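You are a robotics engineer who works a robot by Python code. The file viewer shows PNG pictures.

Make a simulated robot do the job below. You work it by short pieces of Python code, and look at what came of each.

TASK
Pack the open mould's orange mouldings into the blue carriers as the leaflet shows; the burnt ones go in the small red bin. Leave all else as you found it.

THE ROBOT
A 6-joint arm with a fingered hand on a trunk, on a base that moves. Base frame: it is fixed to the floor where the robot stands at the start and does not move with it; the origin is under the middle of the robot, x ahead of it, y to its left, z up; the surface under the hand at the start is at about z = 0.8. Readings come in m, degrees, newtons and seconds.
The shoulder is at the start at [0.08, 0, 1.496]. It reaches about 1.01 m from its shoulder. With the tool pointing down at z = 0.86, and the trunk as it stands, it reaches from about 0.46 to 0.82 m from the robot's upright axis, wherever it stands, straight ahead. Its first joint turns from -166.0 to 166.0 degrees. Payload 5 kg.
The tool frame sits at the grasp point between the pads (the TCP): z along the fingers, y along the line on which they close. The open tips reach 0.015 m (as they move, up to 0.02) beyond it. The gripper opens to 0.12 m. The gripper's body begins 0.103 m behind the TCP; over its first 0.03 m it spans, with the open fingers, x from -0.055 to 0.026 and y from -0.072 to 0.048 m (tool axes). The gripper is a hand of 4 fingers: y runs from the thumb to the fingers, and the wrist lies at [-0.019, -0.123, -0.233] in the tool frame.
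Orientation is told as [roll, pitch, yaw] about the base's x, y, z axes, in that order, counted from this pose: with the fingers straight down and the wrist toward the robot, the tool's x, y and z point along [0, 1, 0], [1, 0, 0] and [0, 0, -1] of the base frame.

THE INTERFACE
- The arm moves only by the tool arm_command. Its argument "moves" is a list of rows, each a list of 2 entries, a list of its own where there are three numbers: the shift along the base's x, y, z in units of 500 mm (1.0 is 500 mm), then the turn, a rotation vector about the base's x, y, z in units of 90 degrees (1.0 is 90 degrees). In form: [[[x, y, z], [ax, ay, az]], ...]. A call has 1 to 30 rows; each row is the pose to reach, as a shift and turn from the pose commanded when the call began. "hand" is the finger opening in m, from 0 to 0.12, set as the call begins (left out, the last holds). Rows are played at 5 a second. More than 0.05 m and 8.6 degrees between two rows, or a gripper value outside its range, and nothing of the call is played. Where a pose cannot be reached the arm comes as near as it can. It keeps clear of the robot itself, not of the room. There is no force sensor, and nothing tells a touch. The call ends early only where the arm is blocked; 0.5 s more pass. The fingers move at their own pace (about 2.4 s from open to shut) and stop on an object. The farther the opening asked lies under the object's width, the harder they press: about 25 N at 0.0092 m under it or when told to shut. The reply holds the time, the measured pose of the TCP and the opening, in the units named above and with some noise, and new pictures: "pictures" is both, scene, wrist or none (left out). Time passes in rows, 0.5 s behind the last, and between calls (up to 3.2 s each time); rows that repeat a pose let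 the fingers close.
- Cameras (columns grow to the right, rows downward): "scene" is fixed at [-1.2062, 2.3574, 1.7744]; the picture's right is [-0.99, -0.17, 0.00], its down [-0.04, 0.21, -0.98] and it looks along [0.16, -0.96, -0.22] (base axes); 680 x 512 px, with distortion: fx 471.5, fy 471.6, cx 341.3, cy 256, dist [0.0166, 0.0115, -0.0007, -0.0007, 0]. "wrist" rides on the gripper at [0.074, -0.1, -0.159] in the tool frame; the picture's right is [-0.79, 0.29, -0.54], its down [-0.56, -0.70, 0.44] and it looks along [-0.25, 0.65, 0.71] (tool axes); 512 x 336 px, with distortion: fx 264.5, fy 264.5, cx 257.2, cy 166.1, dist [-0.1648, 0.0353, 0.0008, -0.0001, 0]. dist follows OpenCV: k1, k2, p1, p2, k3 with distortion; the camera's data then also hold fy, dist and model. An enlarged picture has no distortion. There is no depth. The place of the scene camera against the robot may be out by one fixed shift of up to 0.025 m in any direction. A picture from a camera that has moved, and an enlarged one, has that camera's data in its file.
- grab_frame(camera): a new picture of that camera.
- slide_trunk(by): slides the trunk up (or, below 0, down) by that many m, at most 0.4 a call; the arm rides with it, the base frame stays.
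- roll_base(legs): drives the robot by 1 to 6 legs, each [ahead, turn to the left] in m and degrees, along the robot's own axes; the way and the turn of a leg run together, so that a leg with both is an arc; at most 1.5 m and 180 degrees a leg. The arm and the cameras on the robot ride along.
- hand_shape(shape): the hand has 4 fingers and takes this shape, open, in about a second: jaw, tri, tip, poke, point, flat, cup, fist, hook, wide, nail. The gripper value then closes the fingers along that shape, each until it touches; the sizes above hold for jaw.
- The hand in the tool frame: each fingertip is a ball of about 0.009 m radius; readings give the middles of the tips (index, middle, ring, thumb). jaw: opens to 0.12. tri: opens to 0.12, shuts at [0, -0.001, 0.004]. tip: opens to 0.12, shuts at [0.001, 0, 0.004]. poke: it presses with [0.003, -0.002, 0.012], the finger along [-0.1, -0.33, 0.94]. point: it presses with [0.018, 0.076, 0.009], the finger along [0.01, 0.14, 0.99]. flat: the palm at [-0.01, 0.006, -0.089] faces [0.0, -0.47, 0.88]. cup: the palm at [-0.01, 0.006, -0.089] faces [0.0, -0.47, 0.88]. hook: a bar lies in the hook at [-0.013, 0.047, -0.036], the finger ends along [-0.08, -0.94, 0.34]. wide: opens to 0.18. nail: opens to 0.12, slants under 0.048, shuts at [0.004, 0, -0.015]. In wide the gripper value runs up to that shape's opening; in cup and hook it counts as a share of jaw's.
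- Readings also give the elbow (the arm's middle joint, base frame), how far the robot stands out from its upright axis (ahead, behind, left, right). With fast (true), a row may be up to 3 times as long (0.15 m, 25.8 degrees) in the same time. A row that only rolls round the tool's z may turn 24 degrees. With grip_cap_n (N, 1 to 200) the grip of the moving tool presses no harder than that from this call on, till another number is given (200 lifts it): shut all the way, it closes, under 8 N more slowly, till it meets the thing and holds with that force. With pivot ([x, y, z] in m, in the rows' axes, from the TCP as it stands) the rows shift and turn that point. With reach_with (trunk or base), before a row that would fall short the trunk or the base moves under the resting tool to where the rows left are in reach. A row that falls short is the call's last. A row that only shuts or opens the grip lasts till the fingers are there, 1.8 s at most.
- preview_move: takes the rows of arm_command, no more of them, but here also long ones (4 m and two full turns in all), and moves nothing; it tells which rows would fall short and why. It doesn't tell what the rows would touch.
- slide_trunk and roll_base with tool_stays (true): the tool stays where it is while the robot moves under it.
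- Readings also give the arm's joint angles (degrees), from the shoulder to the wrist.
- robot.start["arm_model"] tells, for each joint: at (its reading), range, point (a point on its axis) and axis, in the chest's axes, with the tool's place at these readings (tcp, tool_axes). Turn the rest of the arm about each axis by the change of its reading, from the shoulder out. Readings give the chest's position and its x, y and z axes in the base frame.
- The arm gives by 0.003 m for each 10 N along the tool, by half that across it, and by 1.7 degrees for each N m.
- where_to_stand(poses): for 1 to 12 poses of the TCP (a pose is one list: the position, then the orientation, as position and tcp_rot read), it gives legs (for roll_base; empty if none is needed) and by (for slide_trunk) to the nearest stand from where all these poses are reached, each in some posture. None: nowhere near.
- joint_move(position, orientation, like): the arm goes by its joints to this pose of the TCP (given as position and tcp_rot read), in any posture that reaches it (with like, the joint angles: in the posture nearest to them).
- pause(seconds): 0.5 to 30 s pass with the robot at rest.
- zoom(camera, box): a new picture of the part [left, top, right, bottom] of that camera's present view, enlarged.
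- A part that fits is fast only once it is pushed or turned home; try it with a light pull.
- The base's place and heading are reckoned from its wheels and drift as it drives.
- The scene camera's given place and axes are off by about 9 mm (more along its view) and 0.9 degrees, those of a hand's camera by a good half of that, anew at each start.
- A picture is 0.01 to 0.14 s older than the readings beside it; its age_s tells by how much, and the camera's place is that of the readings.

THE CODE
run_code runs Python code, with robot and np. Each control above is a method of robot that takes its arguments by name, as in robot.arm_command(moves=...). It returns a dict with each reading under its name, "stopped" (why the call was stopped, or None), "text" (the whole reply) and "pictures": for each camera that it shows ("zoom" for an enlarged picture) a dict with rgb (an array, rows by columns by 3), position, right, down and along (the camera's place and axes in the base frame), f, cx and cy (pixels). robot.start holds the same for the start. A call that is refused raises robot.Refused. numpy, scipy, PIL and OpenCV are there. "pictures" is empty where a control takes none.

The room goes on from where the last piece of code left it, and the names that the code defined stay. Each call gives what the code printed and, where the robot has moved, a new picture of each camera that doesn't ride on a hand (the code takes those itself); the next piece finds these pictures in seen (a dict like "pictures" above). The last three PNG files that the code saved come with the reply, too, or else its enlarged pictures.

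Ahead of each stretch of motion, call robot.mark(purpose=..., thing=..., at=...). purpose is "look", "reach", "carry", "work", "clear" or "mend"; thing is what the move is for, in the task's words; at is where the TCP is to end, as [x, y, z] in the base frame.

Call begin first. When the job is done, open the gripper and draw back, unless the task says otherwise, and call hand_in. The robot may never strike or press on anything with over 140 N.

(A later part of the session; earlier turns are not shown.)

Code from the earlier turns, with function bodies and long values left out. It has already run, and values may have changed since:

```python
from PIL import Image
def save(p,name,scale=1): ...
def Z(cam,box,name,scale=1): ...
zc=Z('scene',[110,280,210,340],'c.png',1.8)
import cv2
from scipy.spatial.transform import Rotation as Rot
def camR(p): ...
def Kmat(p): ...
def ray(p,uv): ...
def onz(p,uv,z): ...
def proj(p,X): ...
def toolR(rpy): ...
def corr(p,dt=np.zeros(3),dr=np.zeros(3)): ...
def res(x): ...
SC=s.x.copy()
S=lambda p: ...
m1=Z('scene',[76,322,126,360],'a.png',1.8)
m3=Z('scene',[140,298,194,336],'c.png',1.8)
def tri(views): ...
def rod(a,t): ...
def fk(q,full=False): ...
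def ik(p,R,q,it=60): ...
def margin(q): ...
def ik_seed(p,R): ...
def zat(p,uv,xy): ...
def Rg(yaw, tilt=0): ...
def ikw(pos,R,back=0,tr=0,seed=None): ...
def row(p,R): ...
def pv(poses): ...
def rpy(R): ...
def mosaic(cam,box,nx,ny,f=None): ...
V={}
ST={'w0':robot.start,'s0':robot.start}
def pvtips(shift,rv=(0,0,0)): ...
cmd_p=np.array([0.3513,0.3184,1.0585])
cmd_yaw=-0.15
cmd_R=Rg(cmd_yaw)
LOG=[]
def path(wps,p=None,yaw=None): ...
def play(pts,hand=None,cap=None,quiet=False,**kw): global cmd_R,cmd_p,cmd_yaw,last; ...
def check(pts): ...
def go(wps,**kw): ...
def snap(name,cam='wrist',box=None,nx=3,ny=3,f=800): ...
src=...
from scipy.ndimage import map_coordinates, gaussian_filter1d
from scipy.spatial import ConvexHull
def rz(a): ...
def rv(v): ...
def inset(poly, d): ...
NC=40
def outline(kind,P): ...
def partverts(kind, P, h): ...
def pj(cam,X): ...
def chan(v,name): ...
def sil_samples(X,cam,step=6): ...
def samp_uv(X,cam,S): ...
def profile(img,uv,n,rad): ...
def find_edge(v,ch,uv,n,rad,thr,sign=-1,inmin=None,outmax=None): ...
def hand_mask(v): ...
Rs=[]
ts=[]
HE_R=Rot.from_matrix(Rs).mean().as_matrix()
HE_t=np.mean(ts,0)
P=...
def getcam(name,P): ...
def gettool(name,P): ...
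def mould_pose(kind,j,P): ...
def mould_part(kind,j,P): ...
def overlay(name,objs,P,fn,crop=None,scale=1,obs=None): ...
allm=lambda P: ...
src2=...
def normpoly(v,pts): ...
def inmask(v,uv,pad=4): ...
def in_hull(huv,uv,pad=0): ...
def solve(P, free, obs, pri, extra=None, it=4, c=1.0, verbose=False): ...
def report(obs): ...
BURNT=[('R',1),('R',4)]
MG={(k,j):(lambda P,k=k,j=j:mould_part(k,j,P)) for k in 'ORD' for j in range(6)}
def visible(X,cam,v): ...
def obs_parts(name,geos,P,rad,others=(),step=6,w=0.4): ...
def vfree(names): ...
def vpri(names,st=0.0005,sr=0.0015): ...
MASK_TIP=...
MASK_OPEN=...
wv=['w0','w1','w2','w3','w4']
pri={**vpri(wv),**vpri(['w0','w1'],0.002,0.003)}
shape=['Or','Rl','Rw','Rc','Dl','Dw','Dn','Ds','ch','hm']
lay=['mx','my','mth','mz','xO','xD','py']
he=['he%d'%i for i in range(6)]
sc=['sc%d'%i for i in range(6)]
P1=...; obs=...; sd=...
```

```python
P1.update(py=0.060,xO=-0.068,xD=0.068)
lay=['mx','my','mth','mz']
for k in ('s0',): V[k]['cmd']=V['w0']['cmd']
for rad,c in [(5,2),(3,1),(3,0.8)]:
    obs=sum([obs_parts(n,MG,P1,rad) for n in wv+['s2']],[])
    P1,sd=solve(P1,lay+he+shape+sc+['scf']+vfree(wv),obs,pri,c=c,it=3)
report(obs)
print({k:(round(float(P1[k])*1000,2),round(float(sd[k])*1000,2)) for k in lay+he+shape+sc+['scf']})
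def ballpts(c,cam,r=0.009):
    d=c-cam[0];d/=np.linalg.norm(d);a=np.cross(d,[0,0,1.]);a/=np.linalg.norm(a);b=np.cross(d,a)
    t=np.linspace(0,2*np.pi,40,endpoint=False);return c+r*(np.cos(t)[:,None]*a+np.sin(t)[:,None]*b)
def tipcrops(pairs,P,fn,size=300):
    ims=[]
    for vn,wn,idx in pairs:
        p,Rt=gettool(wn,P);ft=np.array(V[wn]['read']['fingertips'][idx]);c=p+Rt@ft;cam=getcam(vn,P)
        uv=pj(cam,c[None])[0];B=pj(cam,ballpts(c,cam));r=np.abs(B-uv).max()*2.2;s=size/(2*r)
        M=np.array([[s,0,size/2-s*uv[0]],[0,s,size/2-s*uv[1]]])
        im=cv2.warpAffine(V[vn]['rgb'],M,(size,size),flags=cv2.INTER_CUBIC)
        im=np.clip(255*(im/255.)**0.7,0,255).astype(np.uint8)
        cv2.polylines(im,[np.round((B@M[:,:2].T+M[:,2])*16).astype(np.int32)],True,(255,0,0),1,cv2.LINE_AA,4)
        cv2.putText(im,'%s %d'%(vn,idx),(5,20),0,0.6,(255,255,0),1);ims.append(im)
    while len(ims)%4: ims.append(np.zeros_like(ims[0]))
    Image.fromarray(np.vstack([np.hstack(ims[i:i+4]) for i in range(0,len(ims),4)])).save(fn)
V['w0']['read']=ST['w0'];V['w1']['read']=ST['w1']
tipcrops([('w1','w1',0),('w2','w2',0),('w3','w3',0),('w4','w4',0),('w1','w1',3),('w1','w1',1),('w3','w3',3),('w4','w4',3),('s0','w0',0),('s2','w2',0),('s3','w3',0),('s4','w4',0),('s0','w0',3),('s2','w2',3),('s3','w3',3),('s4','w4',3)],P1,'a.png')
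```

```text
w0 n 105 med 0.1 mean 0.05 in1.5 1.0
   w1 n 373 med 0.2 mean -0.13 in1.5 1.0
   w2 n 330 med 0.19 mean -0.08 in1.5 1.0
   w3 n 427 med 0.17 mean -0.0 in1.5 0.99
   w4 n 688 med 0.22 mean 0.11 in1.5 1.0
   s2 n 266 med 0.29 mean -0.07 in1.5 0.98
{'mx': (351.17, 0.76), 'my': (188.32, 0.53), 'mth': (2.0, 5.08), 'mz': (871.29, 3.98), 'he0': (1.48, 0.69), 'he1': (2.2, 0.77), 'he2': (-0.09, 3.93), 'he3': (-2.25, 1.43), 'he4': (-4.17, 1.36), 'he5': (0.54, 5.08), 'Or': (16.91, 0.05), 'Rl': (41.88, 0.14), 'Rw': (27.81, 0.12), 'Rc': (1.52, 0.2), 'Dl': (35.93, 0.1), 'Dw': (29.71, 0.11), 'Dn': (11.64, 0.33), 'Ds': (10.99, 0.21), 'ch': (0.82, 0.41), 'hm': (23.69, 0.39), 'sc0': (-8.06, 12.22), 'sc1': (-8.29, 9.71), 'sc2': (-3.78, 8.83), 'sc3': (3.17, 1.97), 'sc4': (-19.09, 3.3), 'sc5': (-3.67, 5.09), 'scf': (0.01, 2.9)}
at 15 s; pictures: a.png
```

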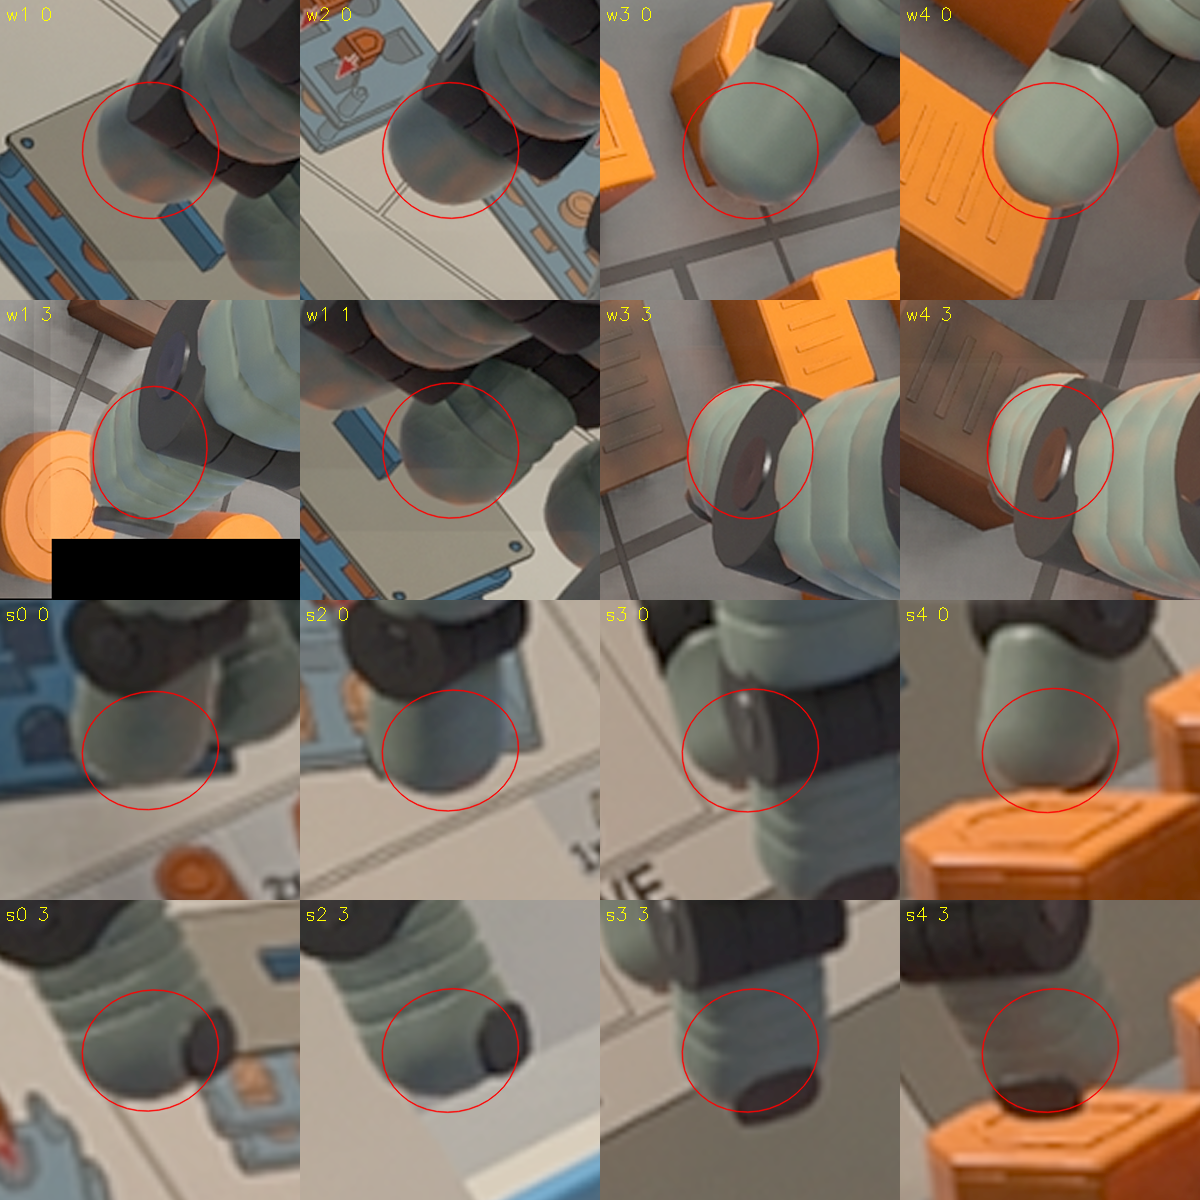

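```python
P=dict(P1)
c,_=mould_pose('R',4,P); print(c)
ZP=0.865
go([([c[0],c[1],0.895],-90,0.03),([c[0],c[1],ZP],-90,0.016)])
snap('w5'); snap('s5','scene',[70,305,150,365],2,1,5000)
V['w5']['mask']=MASK_TIP
overlay('w5',allm(P),P,'a.png',crop=(0,0,1100,980));save(V['s5'],'b.png')
```

```text
[0.351  0.2783 0.8713]
t 16.7 cmd [0.351  0.2783 0.865 ] -90.0 err mm [-0.3 -1.4  1. ] [-0.3, -0.2, -89.9] w 0.044 tips [0.0, 0.0298, 0.004] [0.0005, -0.0313, 0.0026] J [-45.0, 33.3, 0.0, 39.4, -25.6, -99.8, 136.5] chest [-0.152, 0.0005, 1.5546]
at 17 s; pictures: scene, a.png, b.png
```

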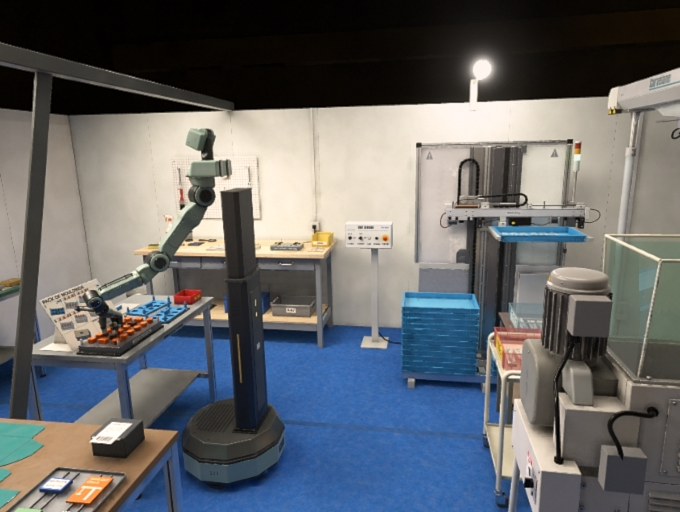

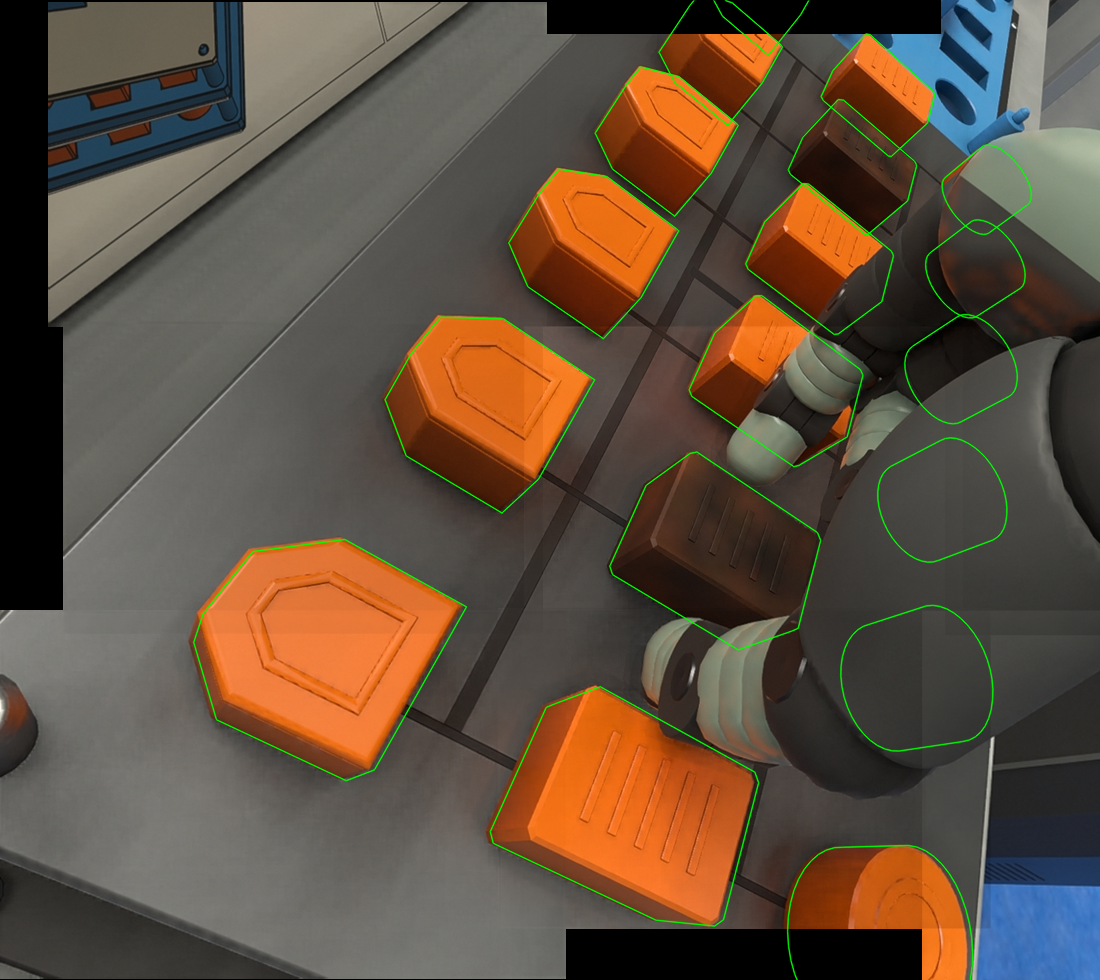

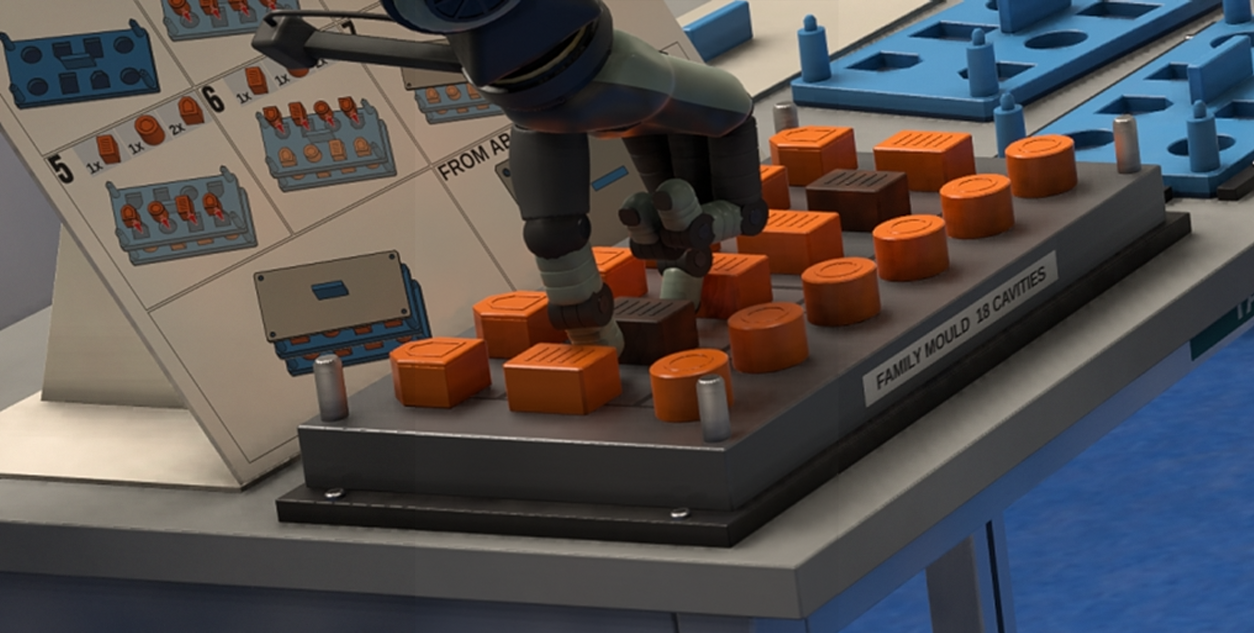

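```python
play([(cmd_p.copy(),cmd_yaw)],hand=0.015,cap=15)
snap('w6'); V['w6']['mask']=MASK_TIP
robot.mark(purpose='carry',thing='burnt moulding to the small red bin',at=[0.32,-0.49,0.835])
go([([c[0],c[1],ZP+0.012],-90,0.006),([c[0],c[1],0.915],-90,0.02)])
snap('w7'); V['w7']['mask']=MASK_TIP; snap('s7','scene',[70,305,150,365],2,1,5000)
overlay('w6',allm(P),P,'a.png',crop=(400,250,1000,800),scale=1.6);overlay('w7',[],P,'b.png',crop=(400,250,1000,800),scale=1.6);save(V['s7'],'c.png')
```

```text
t 18.0 cmd [0.351  0.2783 0.865 ] -90.0 err mm [-0.1 -1.1  0.8] [-0.3, -0.2, -89.9] w 0.0286 tips [0.0026, 0.021, 0.0037] [0.0001, -0.021, 0.0029] J [-45.0, 33.4, 0.0, 39.2, -25.6, -99.7, 136.6] chest [-0.152, 0.0003, 1.5545]
t 19.3 cmd [0.351  0.2783 0.915 ] -90.0 err mm [0.3 0.7 0.9] [-0.3, -0.2, -89.9] w 0.0263 tips [0.001, 0.0208, 0.004] [0.0001, -0.021, 0.0029] J [-45.0, 29.7, 0.0, 54.6, -27.0, -110.2, 131.2] chest [-0.152, 0.0001, 1.5545]
at 19 s; pictures: scene, a.png, b.png, c.png
```

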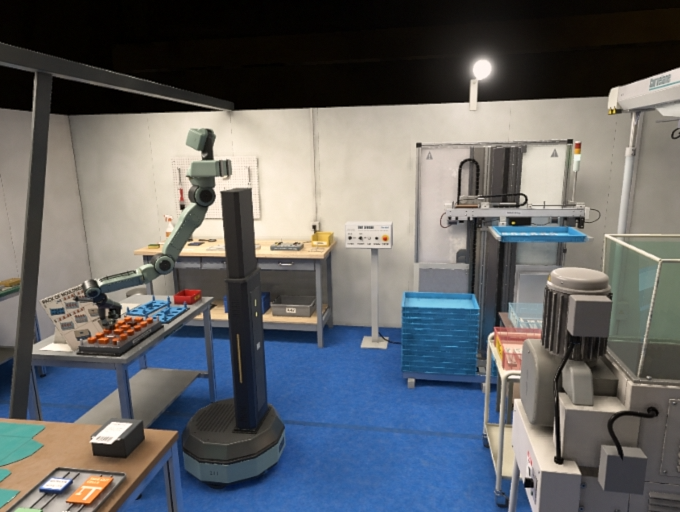

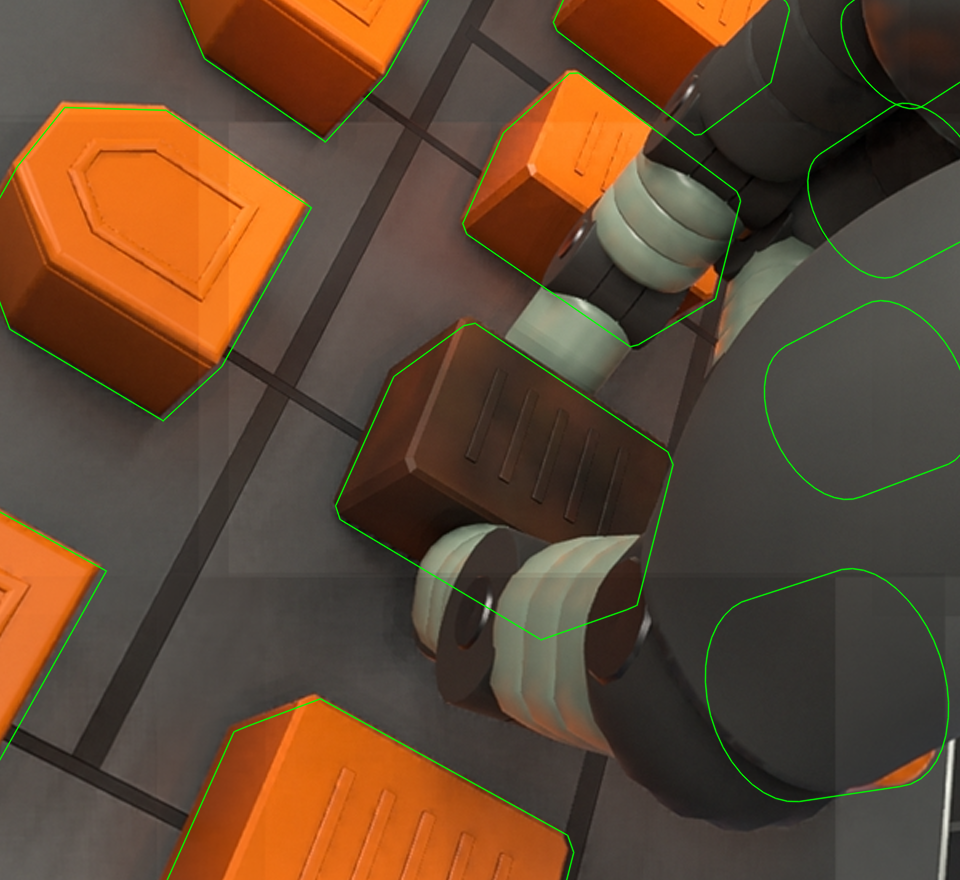

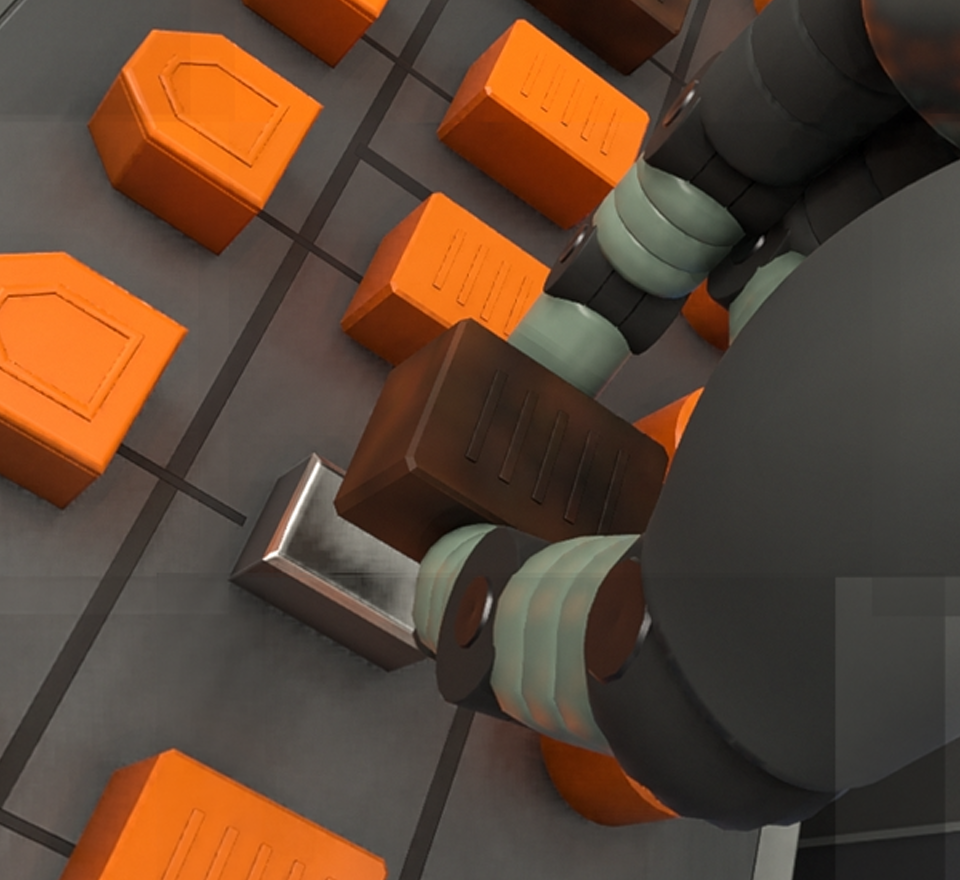

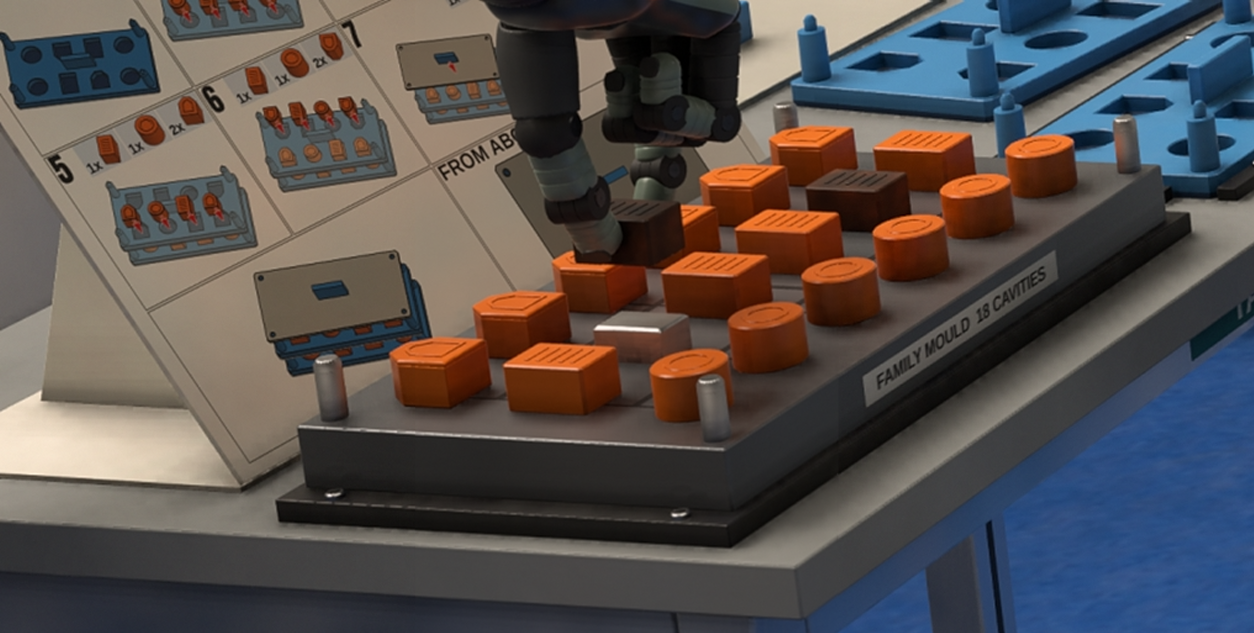

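```python
def camdict(name,P):
    o,R,f,cx,cy=getcam(name,P); return dict(position=o,right=R[:,0],down=R[:,1],along=R[:,2],f=f,cx=cx,cy=cy)
def Sd(p,P):
    q=corr(p,np.array([P['sc0'],P['sc1'],P['sc2']]),np.array([P['sc3'],P['sc4'],P['sc5']]));return q
zm=P['mz']-P['hm']
c=onz(Sd(m1,P),np.array([[1055,622]])/1.8,zm)[0]; print('block top',c,'block bottom',zat(Sd(m1,P),np.array([1070,763])/1.8,c[:2])); zb_=zat(Sd(m1,P),np.array([1070,763])/1.8,c[:2])
c=onz(Sd(m1,P),np.array([[1060,797]])/1.8,zb_)[0]; ZT=zat(Sd(m1,P),np.array([1063,845])/1.8,c[:2]); print('table',ZT)
s4=camdict('s4',P)
b=onz(s4,[[871,343],[977,346],[1037,309]],ZT);print(b)
hz=zat(s4,[976,294],b[1,:2]);print(hz)
print(onz(s4,[[864,291],[977,295],[1039,255],[927,251]],hz))
print('c1 pockets',onz(Sd(m3,P),np.array([[893,281],[797,351],[688,421],[565,497],[653,271],[418,410],[310,484]])/1.8,ZT+0.012))
print('c2 pockets',onz(Sd(m3,P),np.array([[522,143],[388,204],[252,270],[125,337],[300,123]])/1.8,ZT+0.012))
print('lid',onz(Sd(zc,P),np.array([[165,377],[378,386]])/1.8,ZT+0.004))
```

```text
block top [0.2367 0.3822 0.8476] block bottom 0.8170257285507316
table 0.8067308573388787
[[ 0.3775 -0.3996  0.8067]
 [ 0.2569 -0.4024  0.8067]
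 [ 0.2512 -0.5331  0.8067]]
0.8642941590628768
[[ 0.3808 -0.4018  0.8643]
 [ 0.2508 -0.4009  0.8643]
 [ 0.2516 -0.5496  0.8643]
 [ 0.3865 -0.5518  0.8643]]
c1 pockets [[ 0.2765 -0.2795  0.8187]
 [ 0.2736 -0.2213  0.8187]
 [ 0.2743 -0.1649  0.8187]
 [ 0.2764 -0.1058  0.8187]
 [ 0.3485 -0.2802  0.8187]
 [ 0.3523 -0.1649  0.8187]
 [ 0.3496 -0.1074  0.8187]]
c2 pockets [[ 0.4468 -0.3836  0.8187]
 [ 0.4558 -0.3273  0.8187]
 [ 0.4627 -0.2687  0.8187]
 [ 0.4663 -0.2116  0.8187]
 [ 0.5227 -0.3942  0.8187]]
lid [[ 0.7255 -0.376   0.8107]
 [ 0.5988 -0.374   0.8107]]
at 19 s; pictures: none, as the robot has not moved
```

```python
go([([0.30,-0.11,0.915],-90)])
snap('w8',box=[20,0,400,336]); V['w8']['mask']=MASK_TIP
go([([0.312,-0.40,0.915],-90)])
snap('w9',box=[20,0,400,336]); V['w9']['mask']=MASK_TIP
snap('s9','scene',[128,280,214,336],2,2,5000)
save(V['w8'],'a.png');save(V['w9'],'b.png');save(V['s9'],'c.png')
```

```text
t 21.6 cmd [ 0.3   -0.11   0.915] -90.0 err mm [ 0.9 -0.4  1. ] [-0.2, 0.2, -89.9] w 0.0263 tips [0.001, 0.0208, 0.004] [0.0001, -0.021, 0.0029] J [-2.2, -3.8, 0.0, 100.9, -37.2, -97.0, 87.1] chest [-0.1517, 0.0005, 1.5546]
t 23.6 cmd [ 0.312 -0.4    0.915] -90.0 err mm [0.3 0.6 0.9] [-0.2, 0.1, -89.9] w 0.0263 tips [0.001, 0.0208, 0.004] [0.0001, -0.021, 0.0029] J [37.0, 11.0, 0.0, 83.1, -30.3, -72.4, 56.4] chest [-0.1508, 0.0002, 1.5553]
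at 24 s; pictures: scene, a.png, b.png, c.png
```

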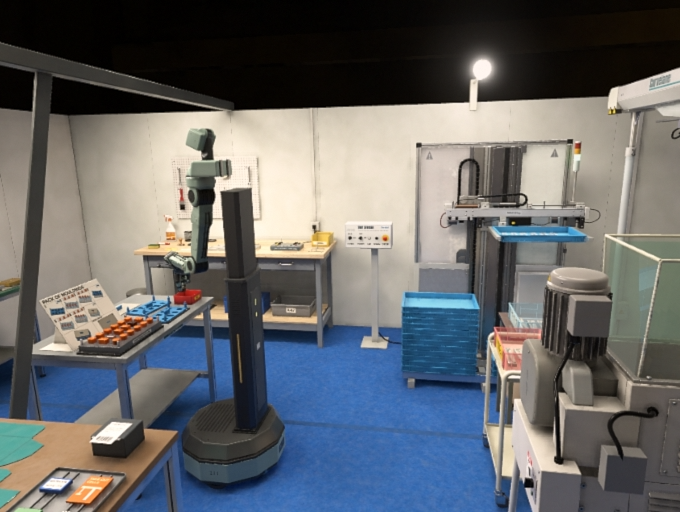

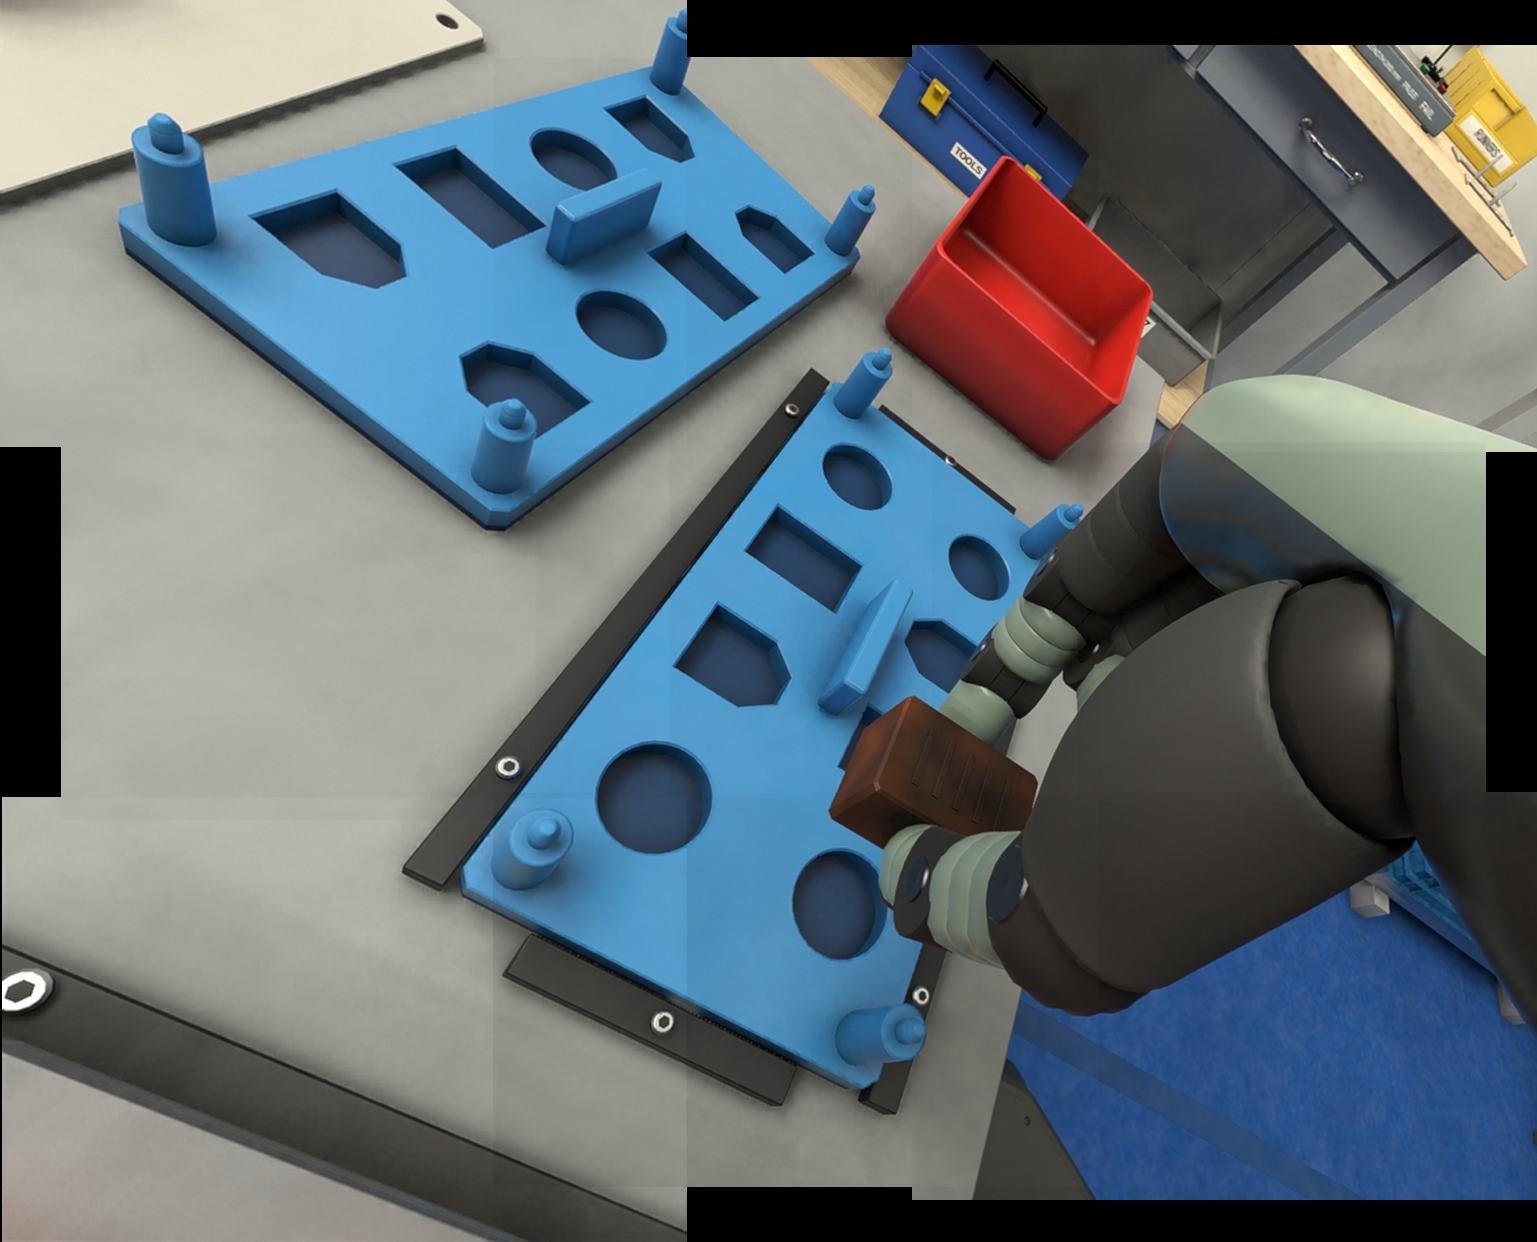

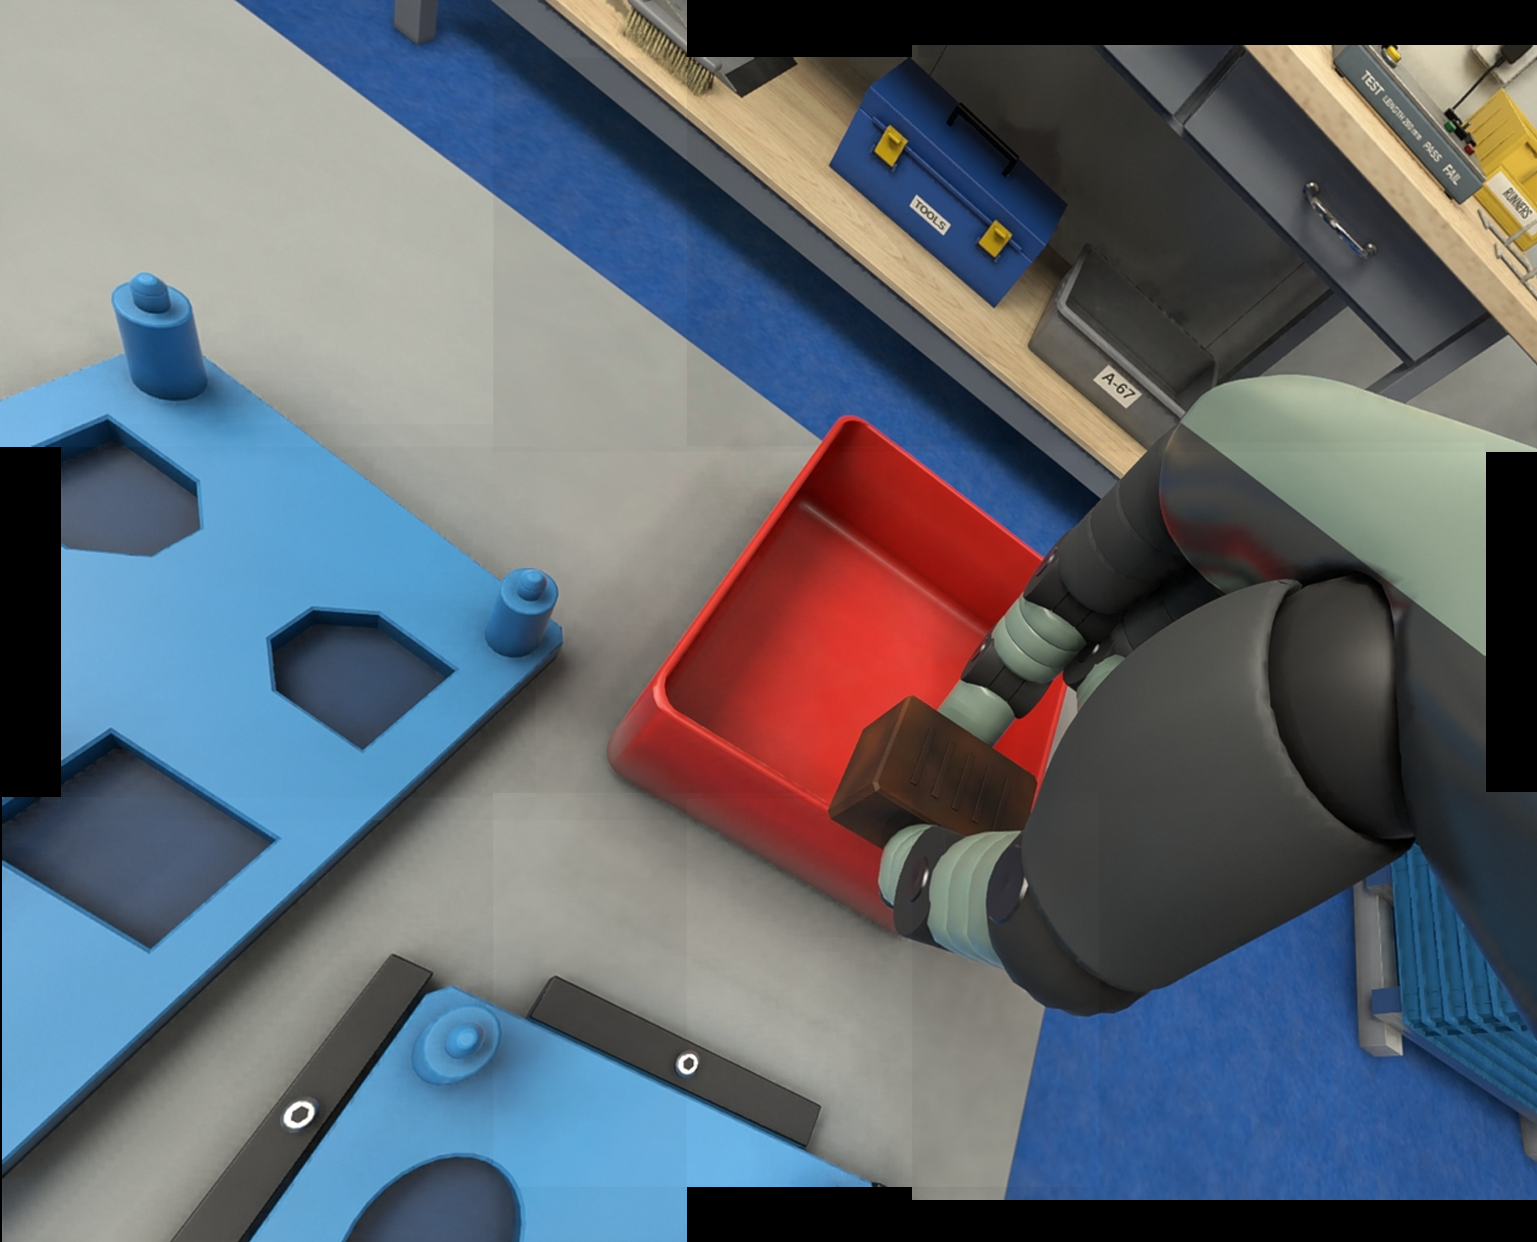

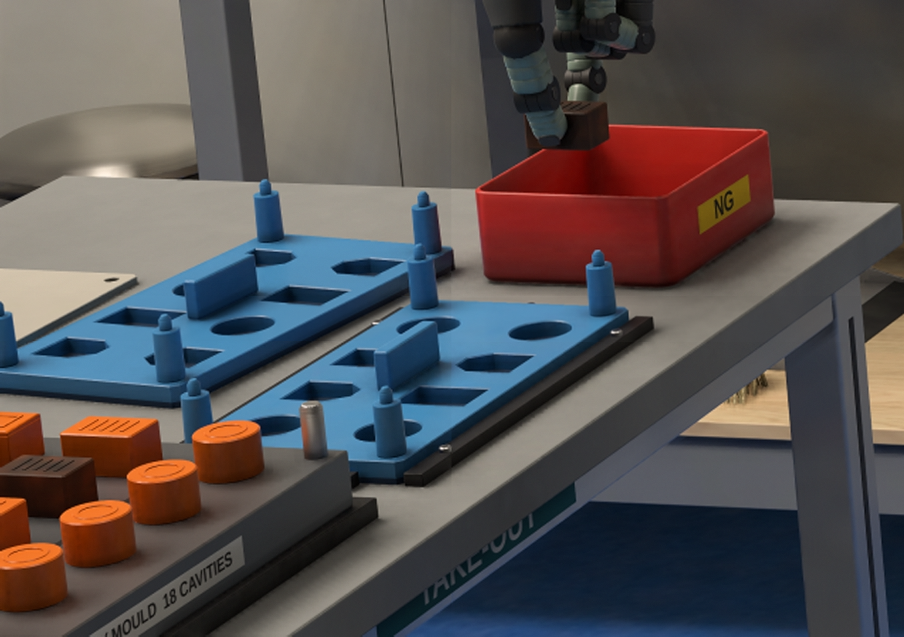

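```python
w8=camdict('w8',P);w9=camdict('w9',P);s9=camdict('s9',P)
print(tri([(w8,[941,245]),(w9,[659,690])]),tri([(w8,[1005,157]),(w9,[849,417])]))
print(onz(w8,[[941,245],[1005,157],[1116,402],[1152,291]],0.864))
print(onz(s9,[[478,190],[662,196],[769,130],[607,125]],0.864))
print(tri([(w8,[883,352]),(w9,[466,1040]),(s9,[419,246])]))
# finger silhouettes seen from the side (start view), in tool y,z
s2=camdict('s2',P);p,Rt=gettool('w2',P)
def onplane(c,uv,p0,n):
    v=ray(c,uv);o=np.array(c['position']);return o+v*(((p0-o)@n)/(v@n))[:,None]
print('curled',(onplane(s2,[[380,291],[400,289],[420,290],[371,280]],p+Rt@[-0.014,0,0],Rt[:,0])-p)@Rt)
```

```text
(array([ 0.3819, -0.4087,  0.8641]), [array([-0.5, -0.4]), array([0.9, 0.5])]) (array([ 0.3826, -0.552 ,  0.8612]), [array([0.4, 0.3]), array([-0.8, -0.5])])
[[ 0.3816 -0.4089  0.864 ]
 [ 0.3828 -0.5449  0.864 ]
 [ 0.2594 -0.4034  0.864 ]
 [ 0.2572 -0.5461  0.864 ]]
[[ 0.3794 -0.4039  0.864 ]
 [ 0.2571 -0.4041  0.864 ]
 [ 0.255  -0.5468  0.864 ]
 [ 0.3671 -0.5468  0.864 ]]
(array([ 0.3737, -0.3207,  0.8542]), [array([ 1.5, -0.3]), array([-2.3, -0.1]), array([-0.1,  0.7])])
curled [[-0.014   0.0502 -0.0247]
 [-0.014   0.0316 -0.027 ]
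 [-0.014   0.0135 -0.0267]
 [-0.014   0.0571 -0.0339]]
at 24 s; pictures: none, as the robot has not moved
```

```python
go([([0.345,-0.465,0.905],-90),([0.353,-0.472,0.875],-90),([0.353,-0.472,0.831],-90,0.018)])
snap('s10','scene',[150,270,214,320],1,1,5000)
snap('w10',box=[20,0,400,336]); V['w10']['mask']=MASK_TIP
save(V['s10'],'a.png',1.5);save(V['w10'],'b.png',0.7)
```

```text
t 25.3 cmd [ 0.353 -0.472  0.831] -90.0 err mm [0.8 0.1 0.7] [-0.2, 0.1, -89.9] w 0.0257 tips [0.001, 0.0208, 0.004] [0.0001, -0.021, 0.0029] J [40.5, 28.5, 0.0, 41.9, -36.5, -50.5, 68.0] chest [-0.1503, -0.0013, 1.5553]
at 25 s; pictures: scene, a.png, b.png
```

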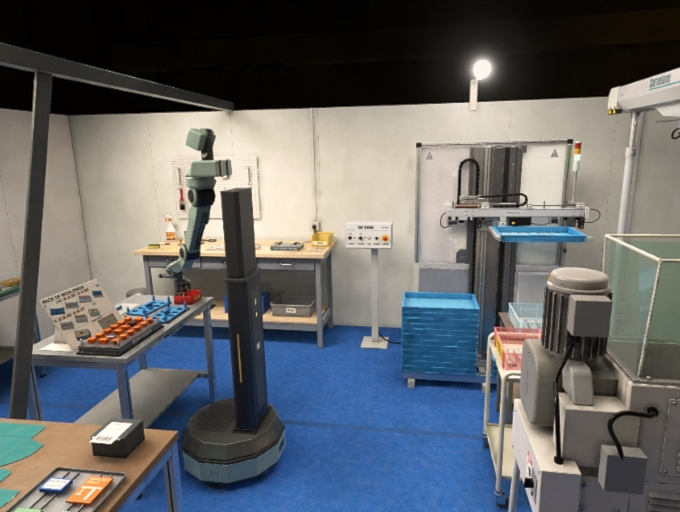

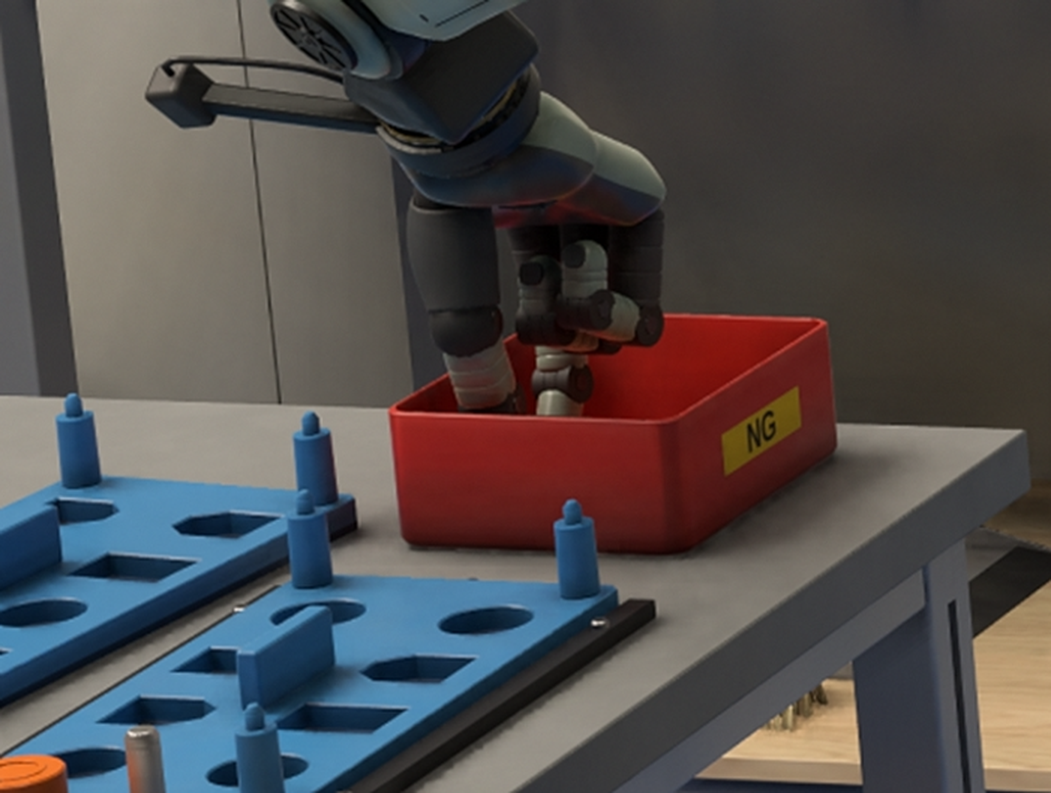

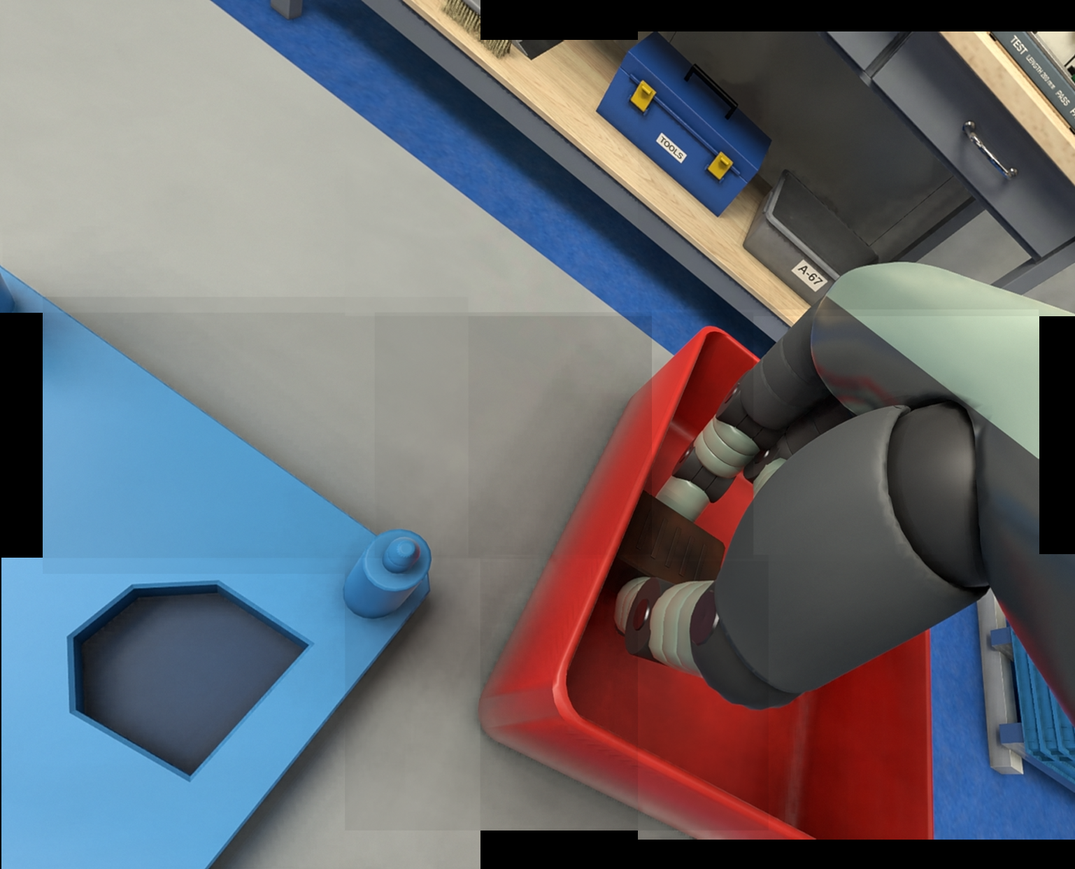

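```python
robot.mark(purpose='clear',thing='burnt moulding in the red bin',at=[0.345,-0.46,0.9])
p0=cmd_p.copy()
pts=[(p0,-90),(p0,-90)]+path([([0.353,-0.472,0.875],-90,0.03),([0.345,-0.455,0.9],-90)])
check(pts);play(pts,hand=0.042)
c,_=mould_pose('R',1,P)
robot.mark(purpose='reach',thing='second burnt moulding',at=[c[0],c[1],ZP])
go([([0.30,-0.215,0.905],-90)])
snap('w11',box=[20,0,400,336]); V['w11']['mask']=MASK_TIP
snap('s11','scene',[128,280,214,336],2,2,5000)
save(V['w11'],'a.png');save(V['s11'],'b.png',1.4)
```

```text
t 27.9 cmd [ 0.345 -0.455  0.9  ] -90.0 err mm [-0.3  0.2  1.1] [-0.2, -0.1, -89.9] w 0.0434 tips [0.0005, 0.0298, 0.0049] [0.0002, -0.0306, 0.0034] J [39.7, 20.5, 0.0, 67.0, -30.8, -65.1, 57.7] chest [-0.1501, -0.0017, 1.5553]
t 29.6 cmd [ 0.3   -0.215  0.905] -90.0 err mm [ 1.1  0.5 -0.2] [-0.1, -0.4, -89.9] w 0.0434 tips [0.0005, 0.0298, 0.0049] [0.0002, -0.0306, 0.0034] J [14.3, -2.3, 0.0, 97.2, -36.1, -85.3, 75.4] chest [-0.1515, 0.0008, 1.5551]
at 30 s; pictures: scene, a.png, b.png
```

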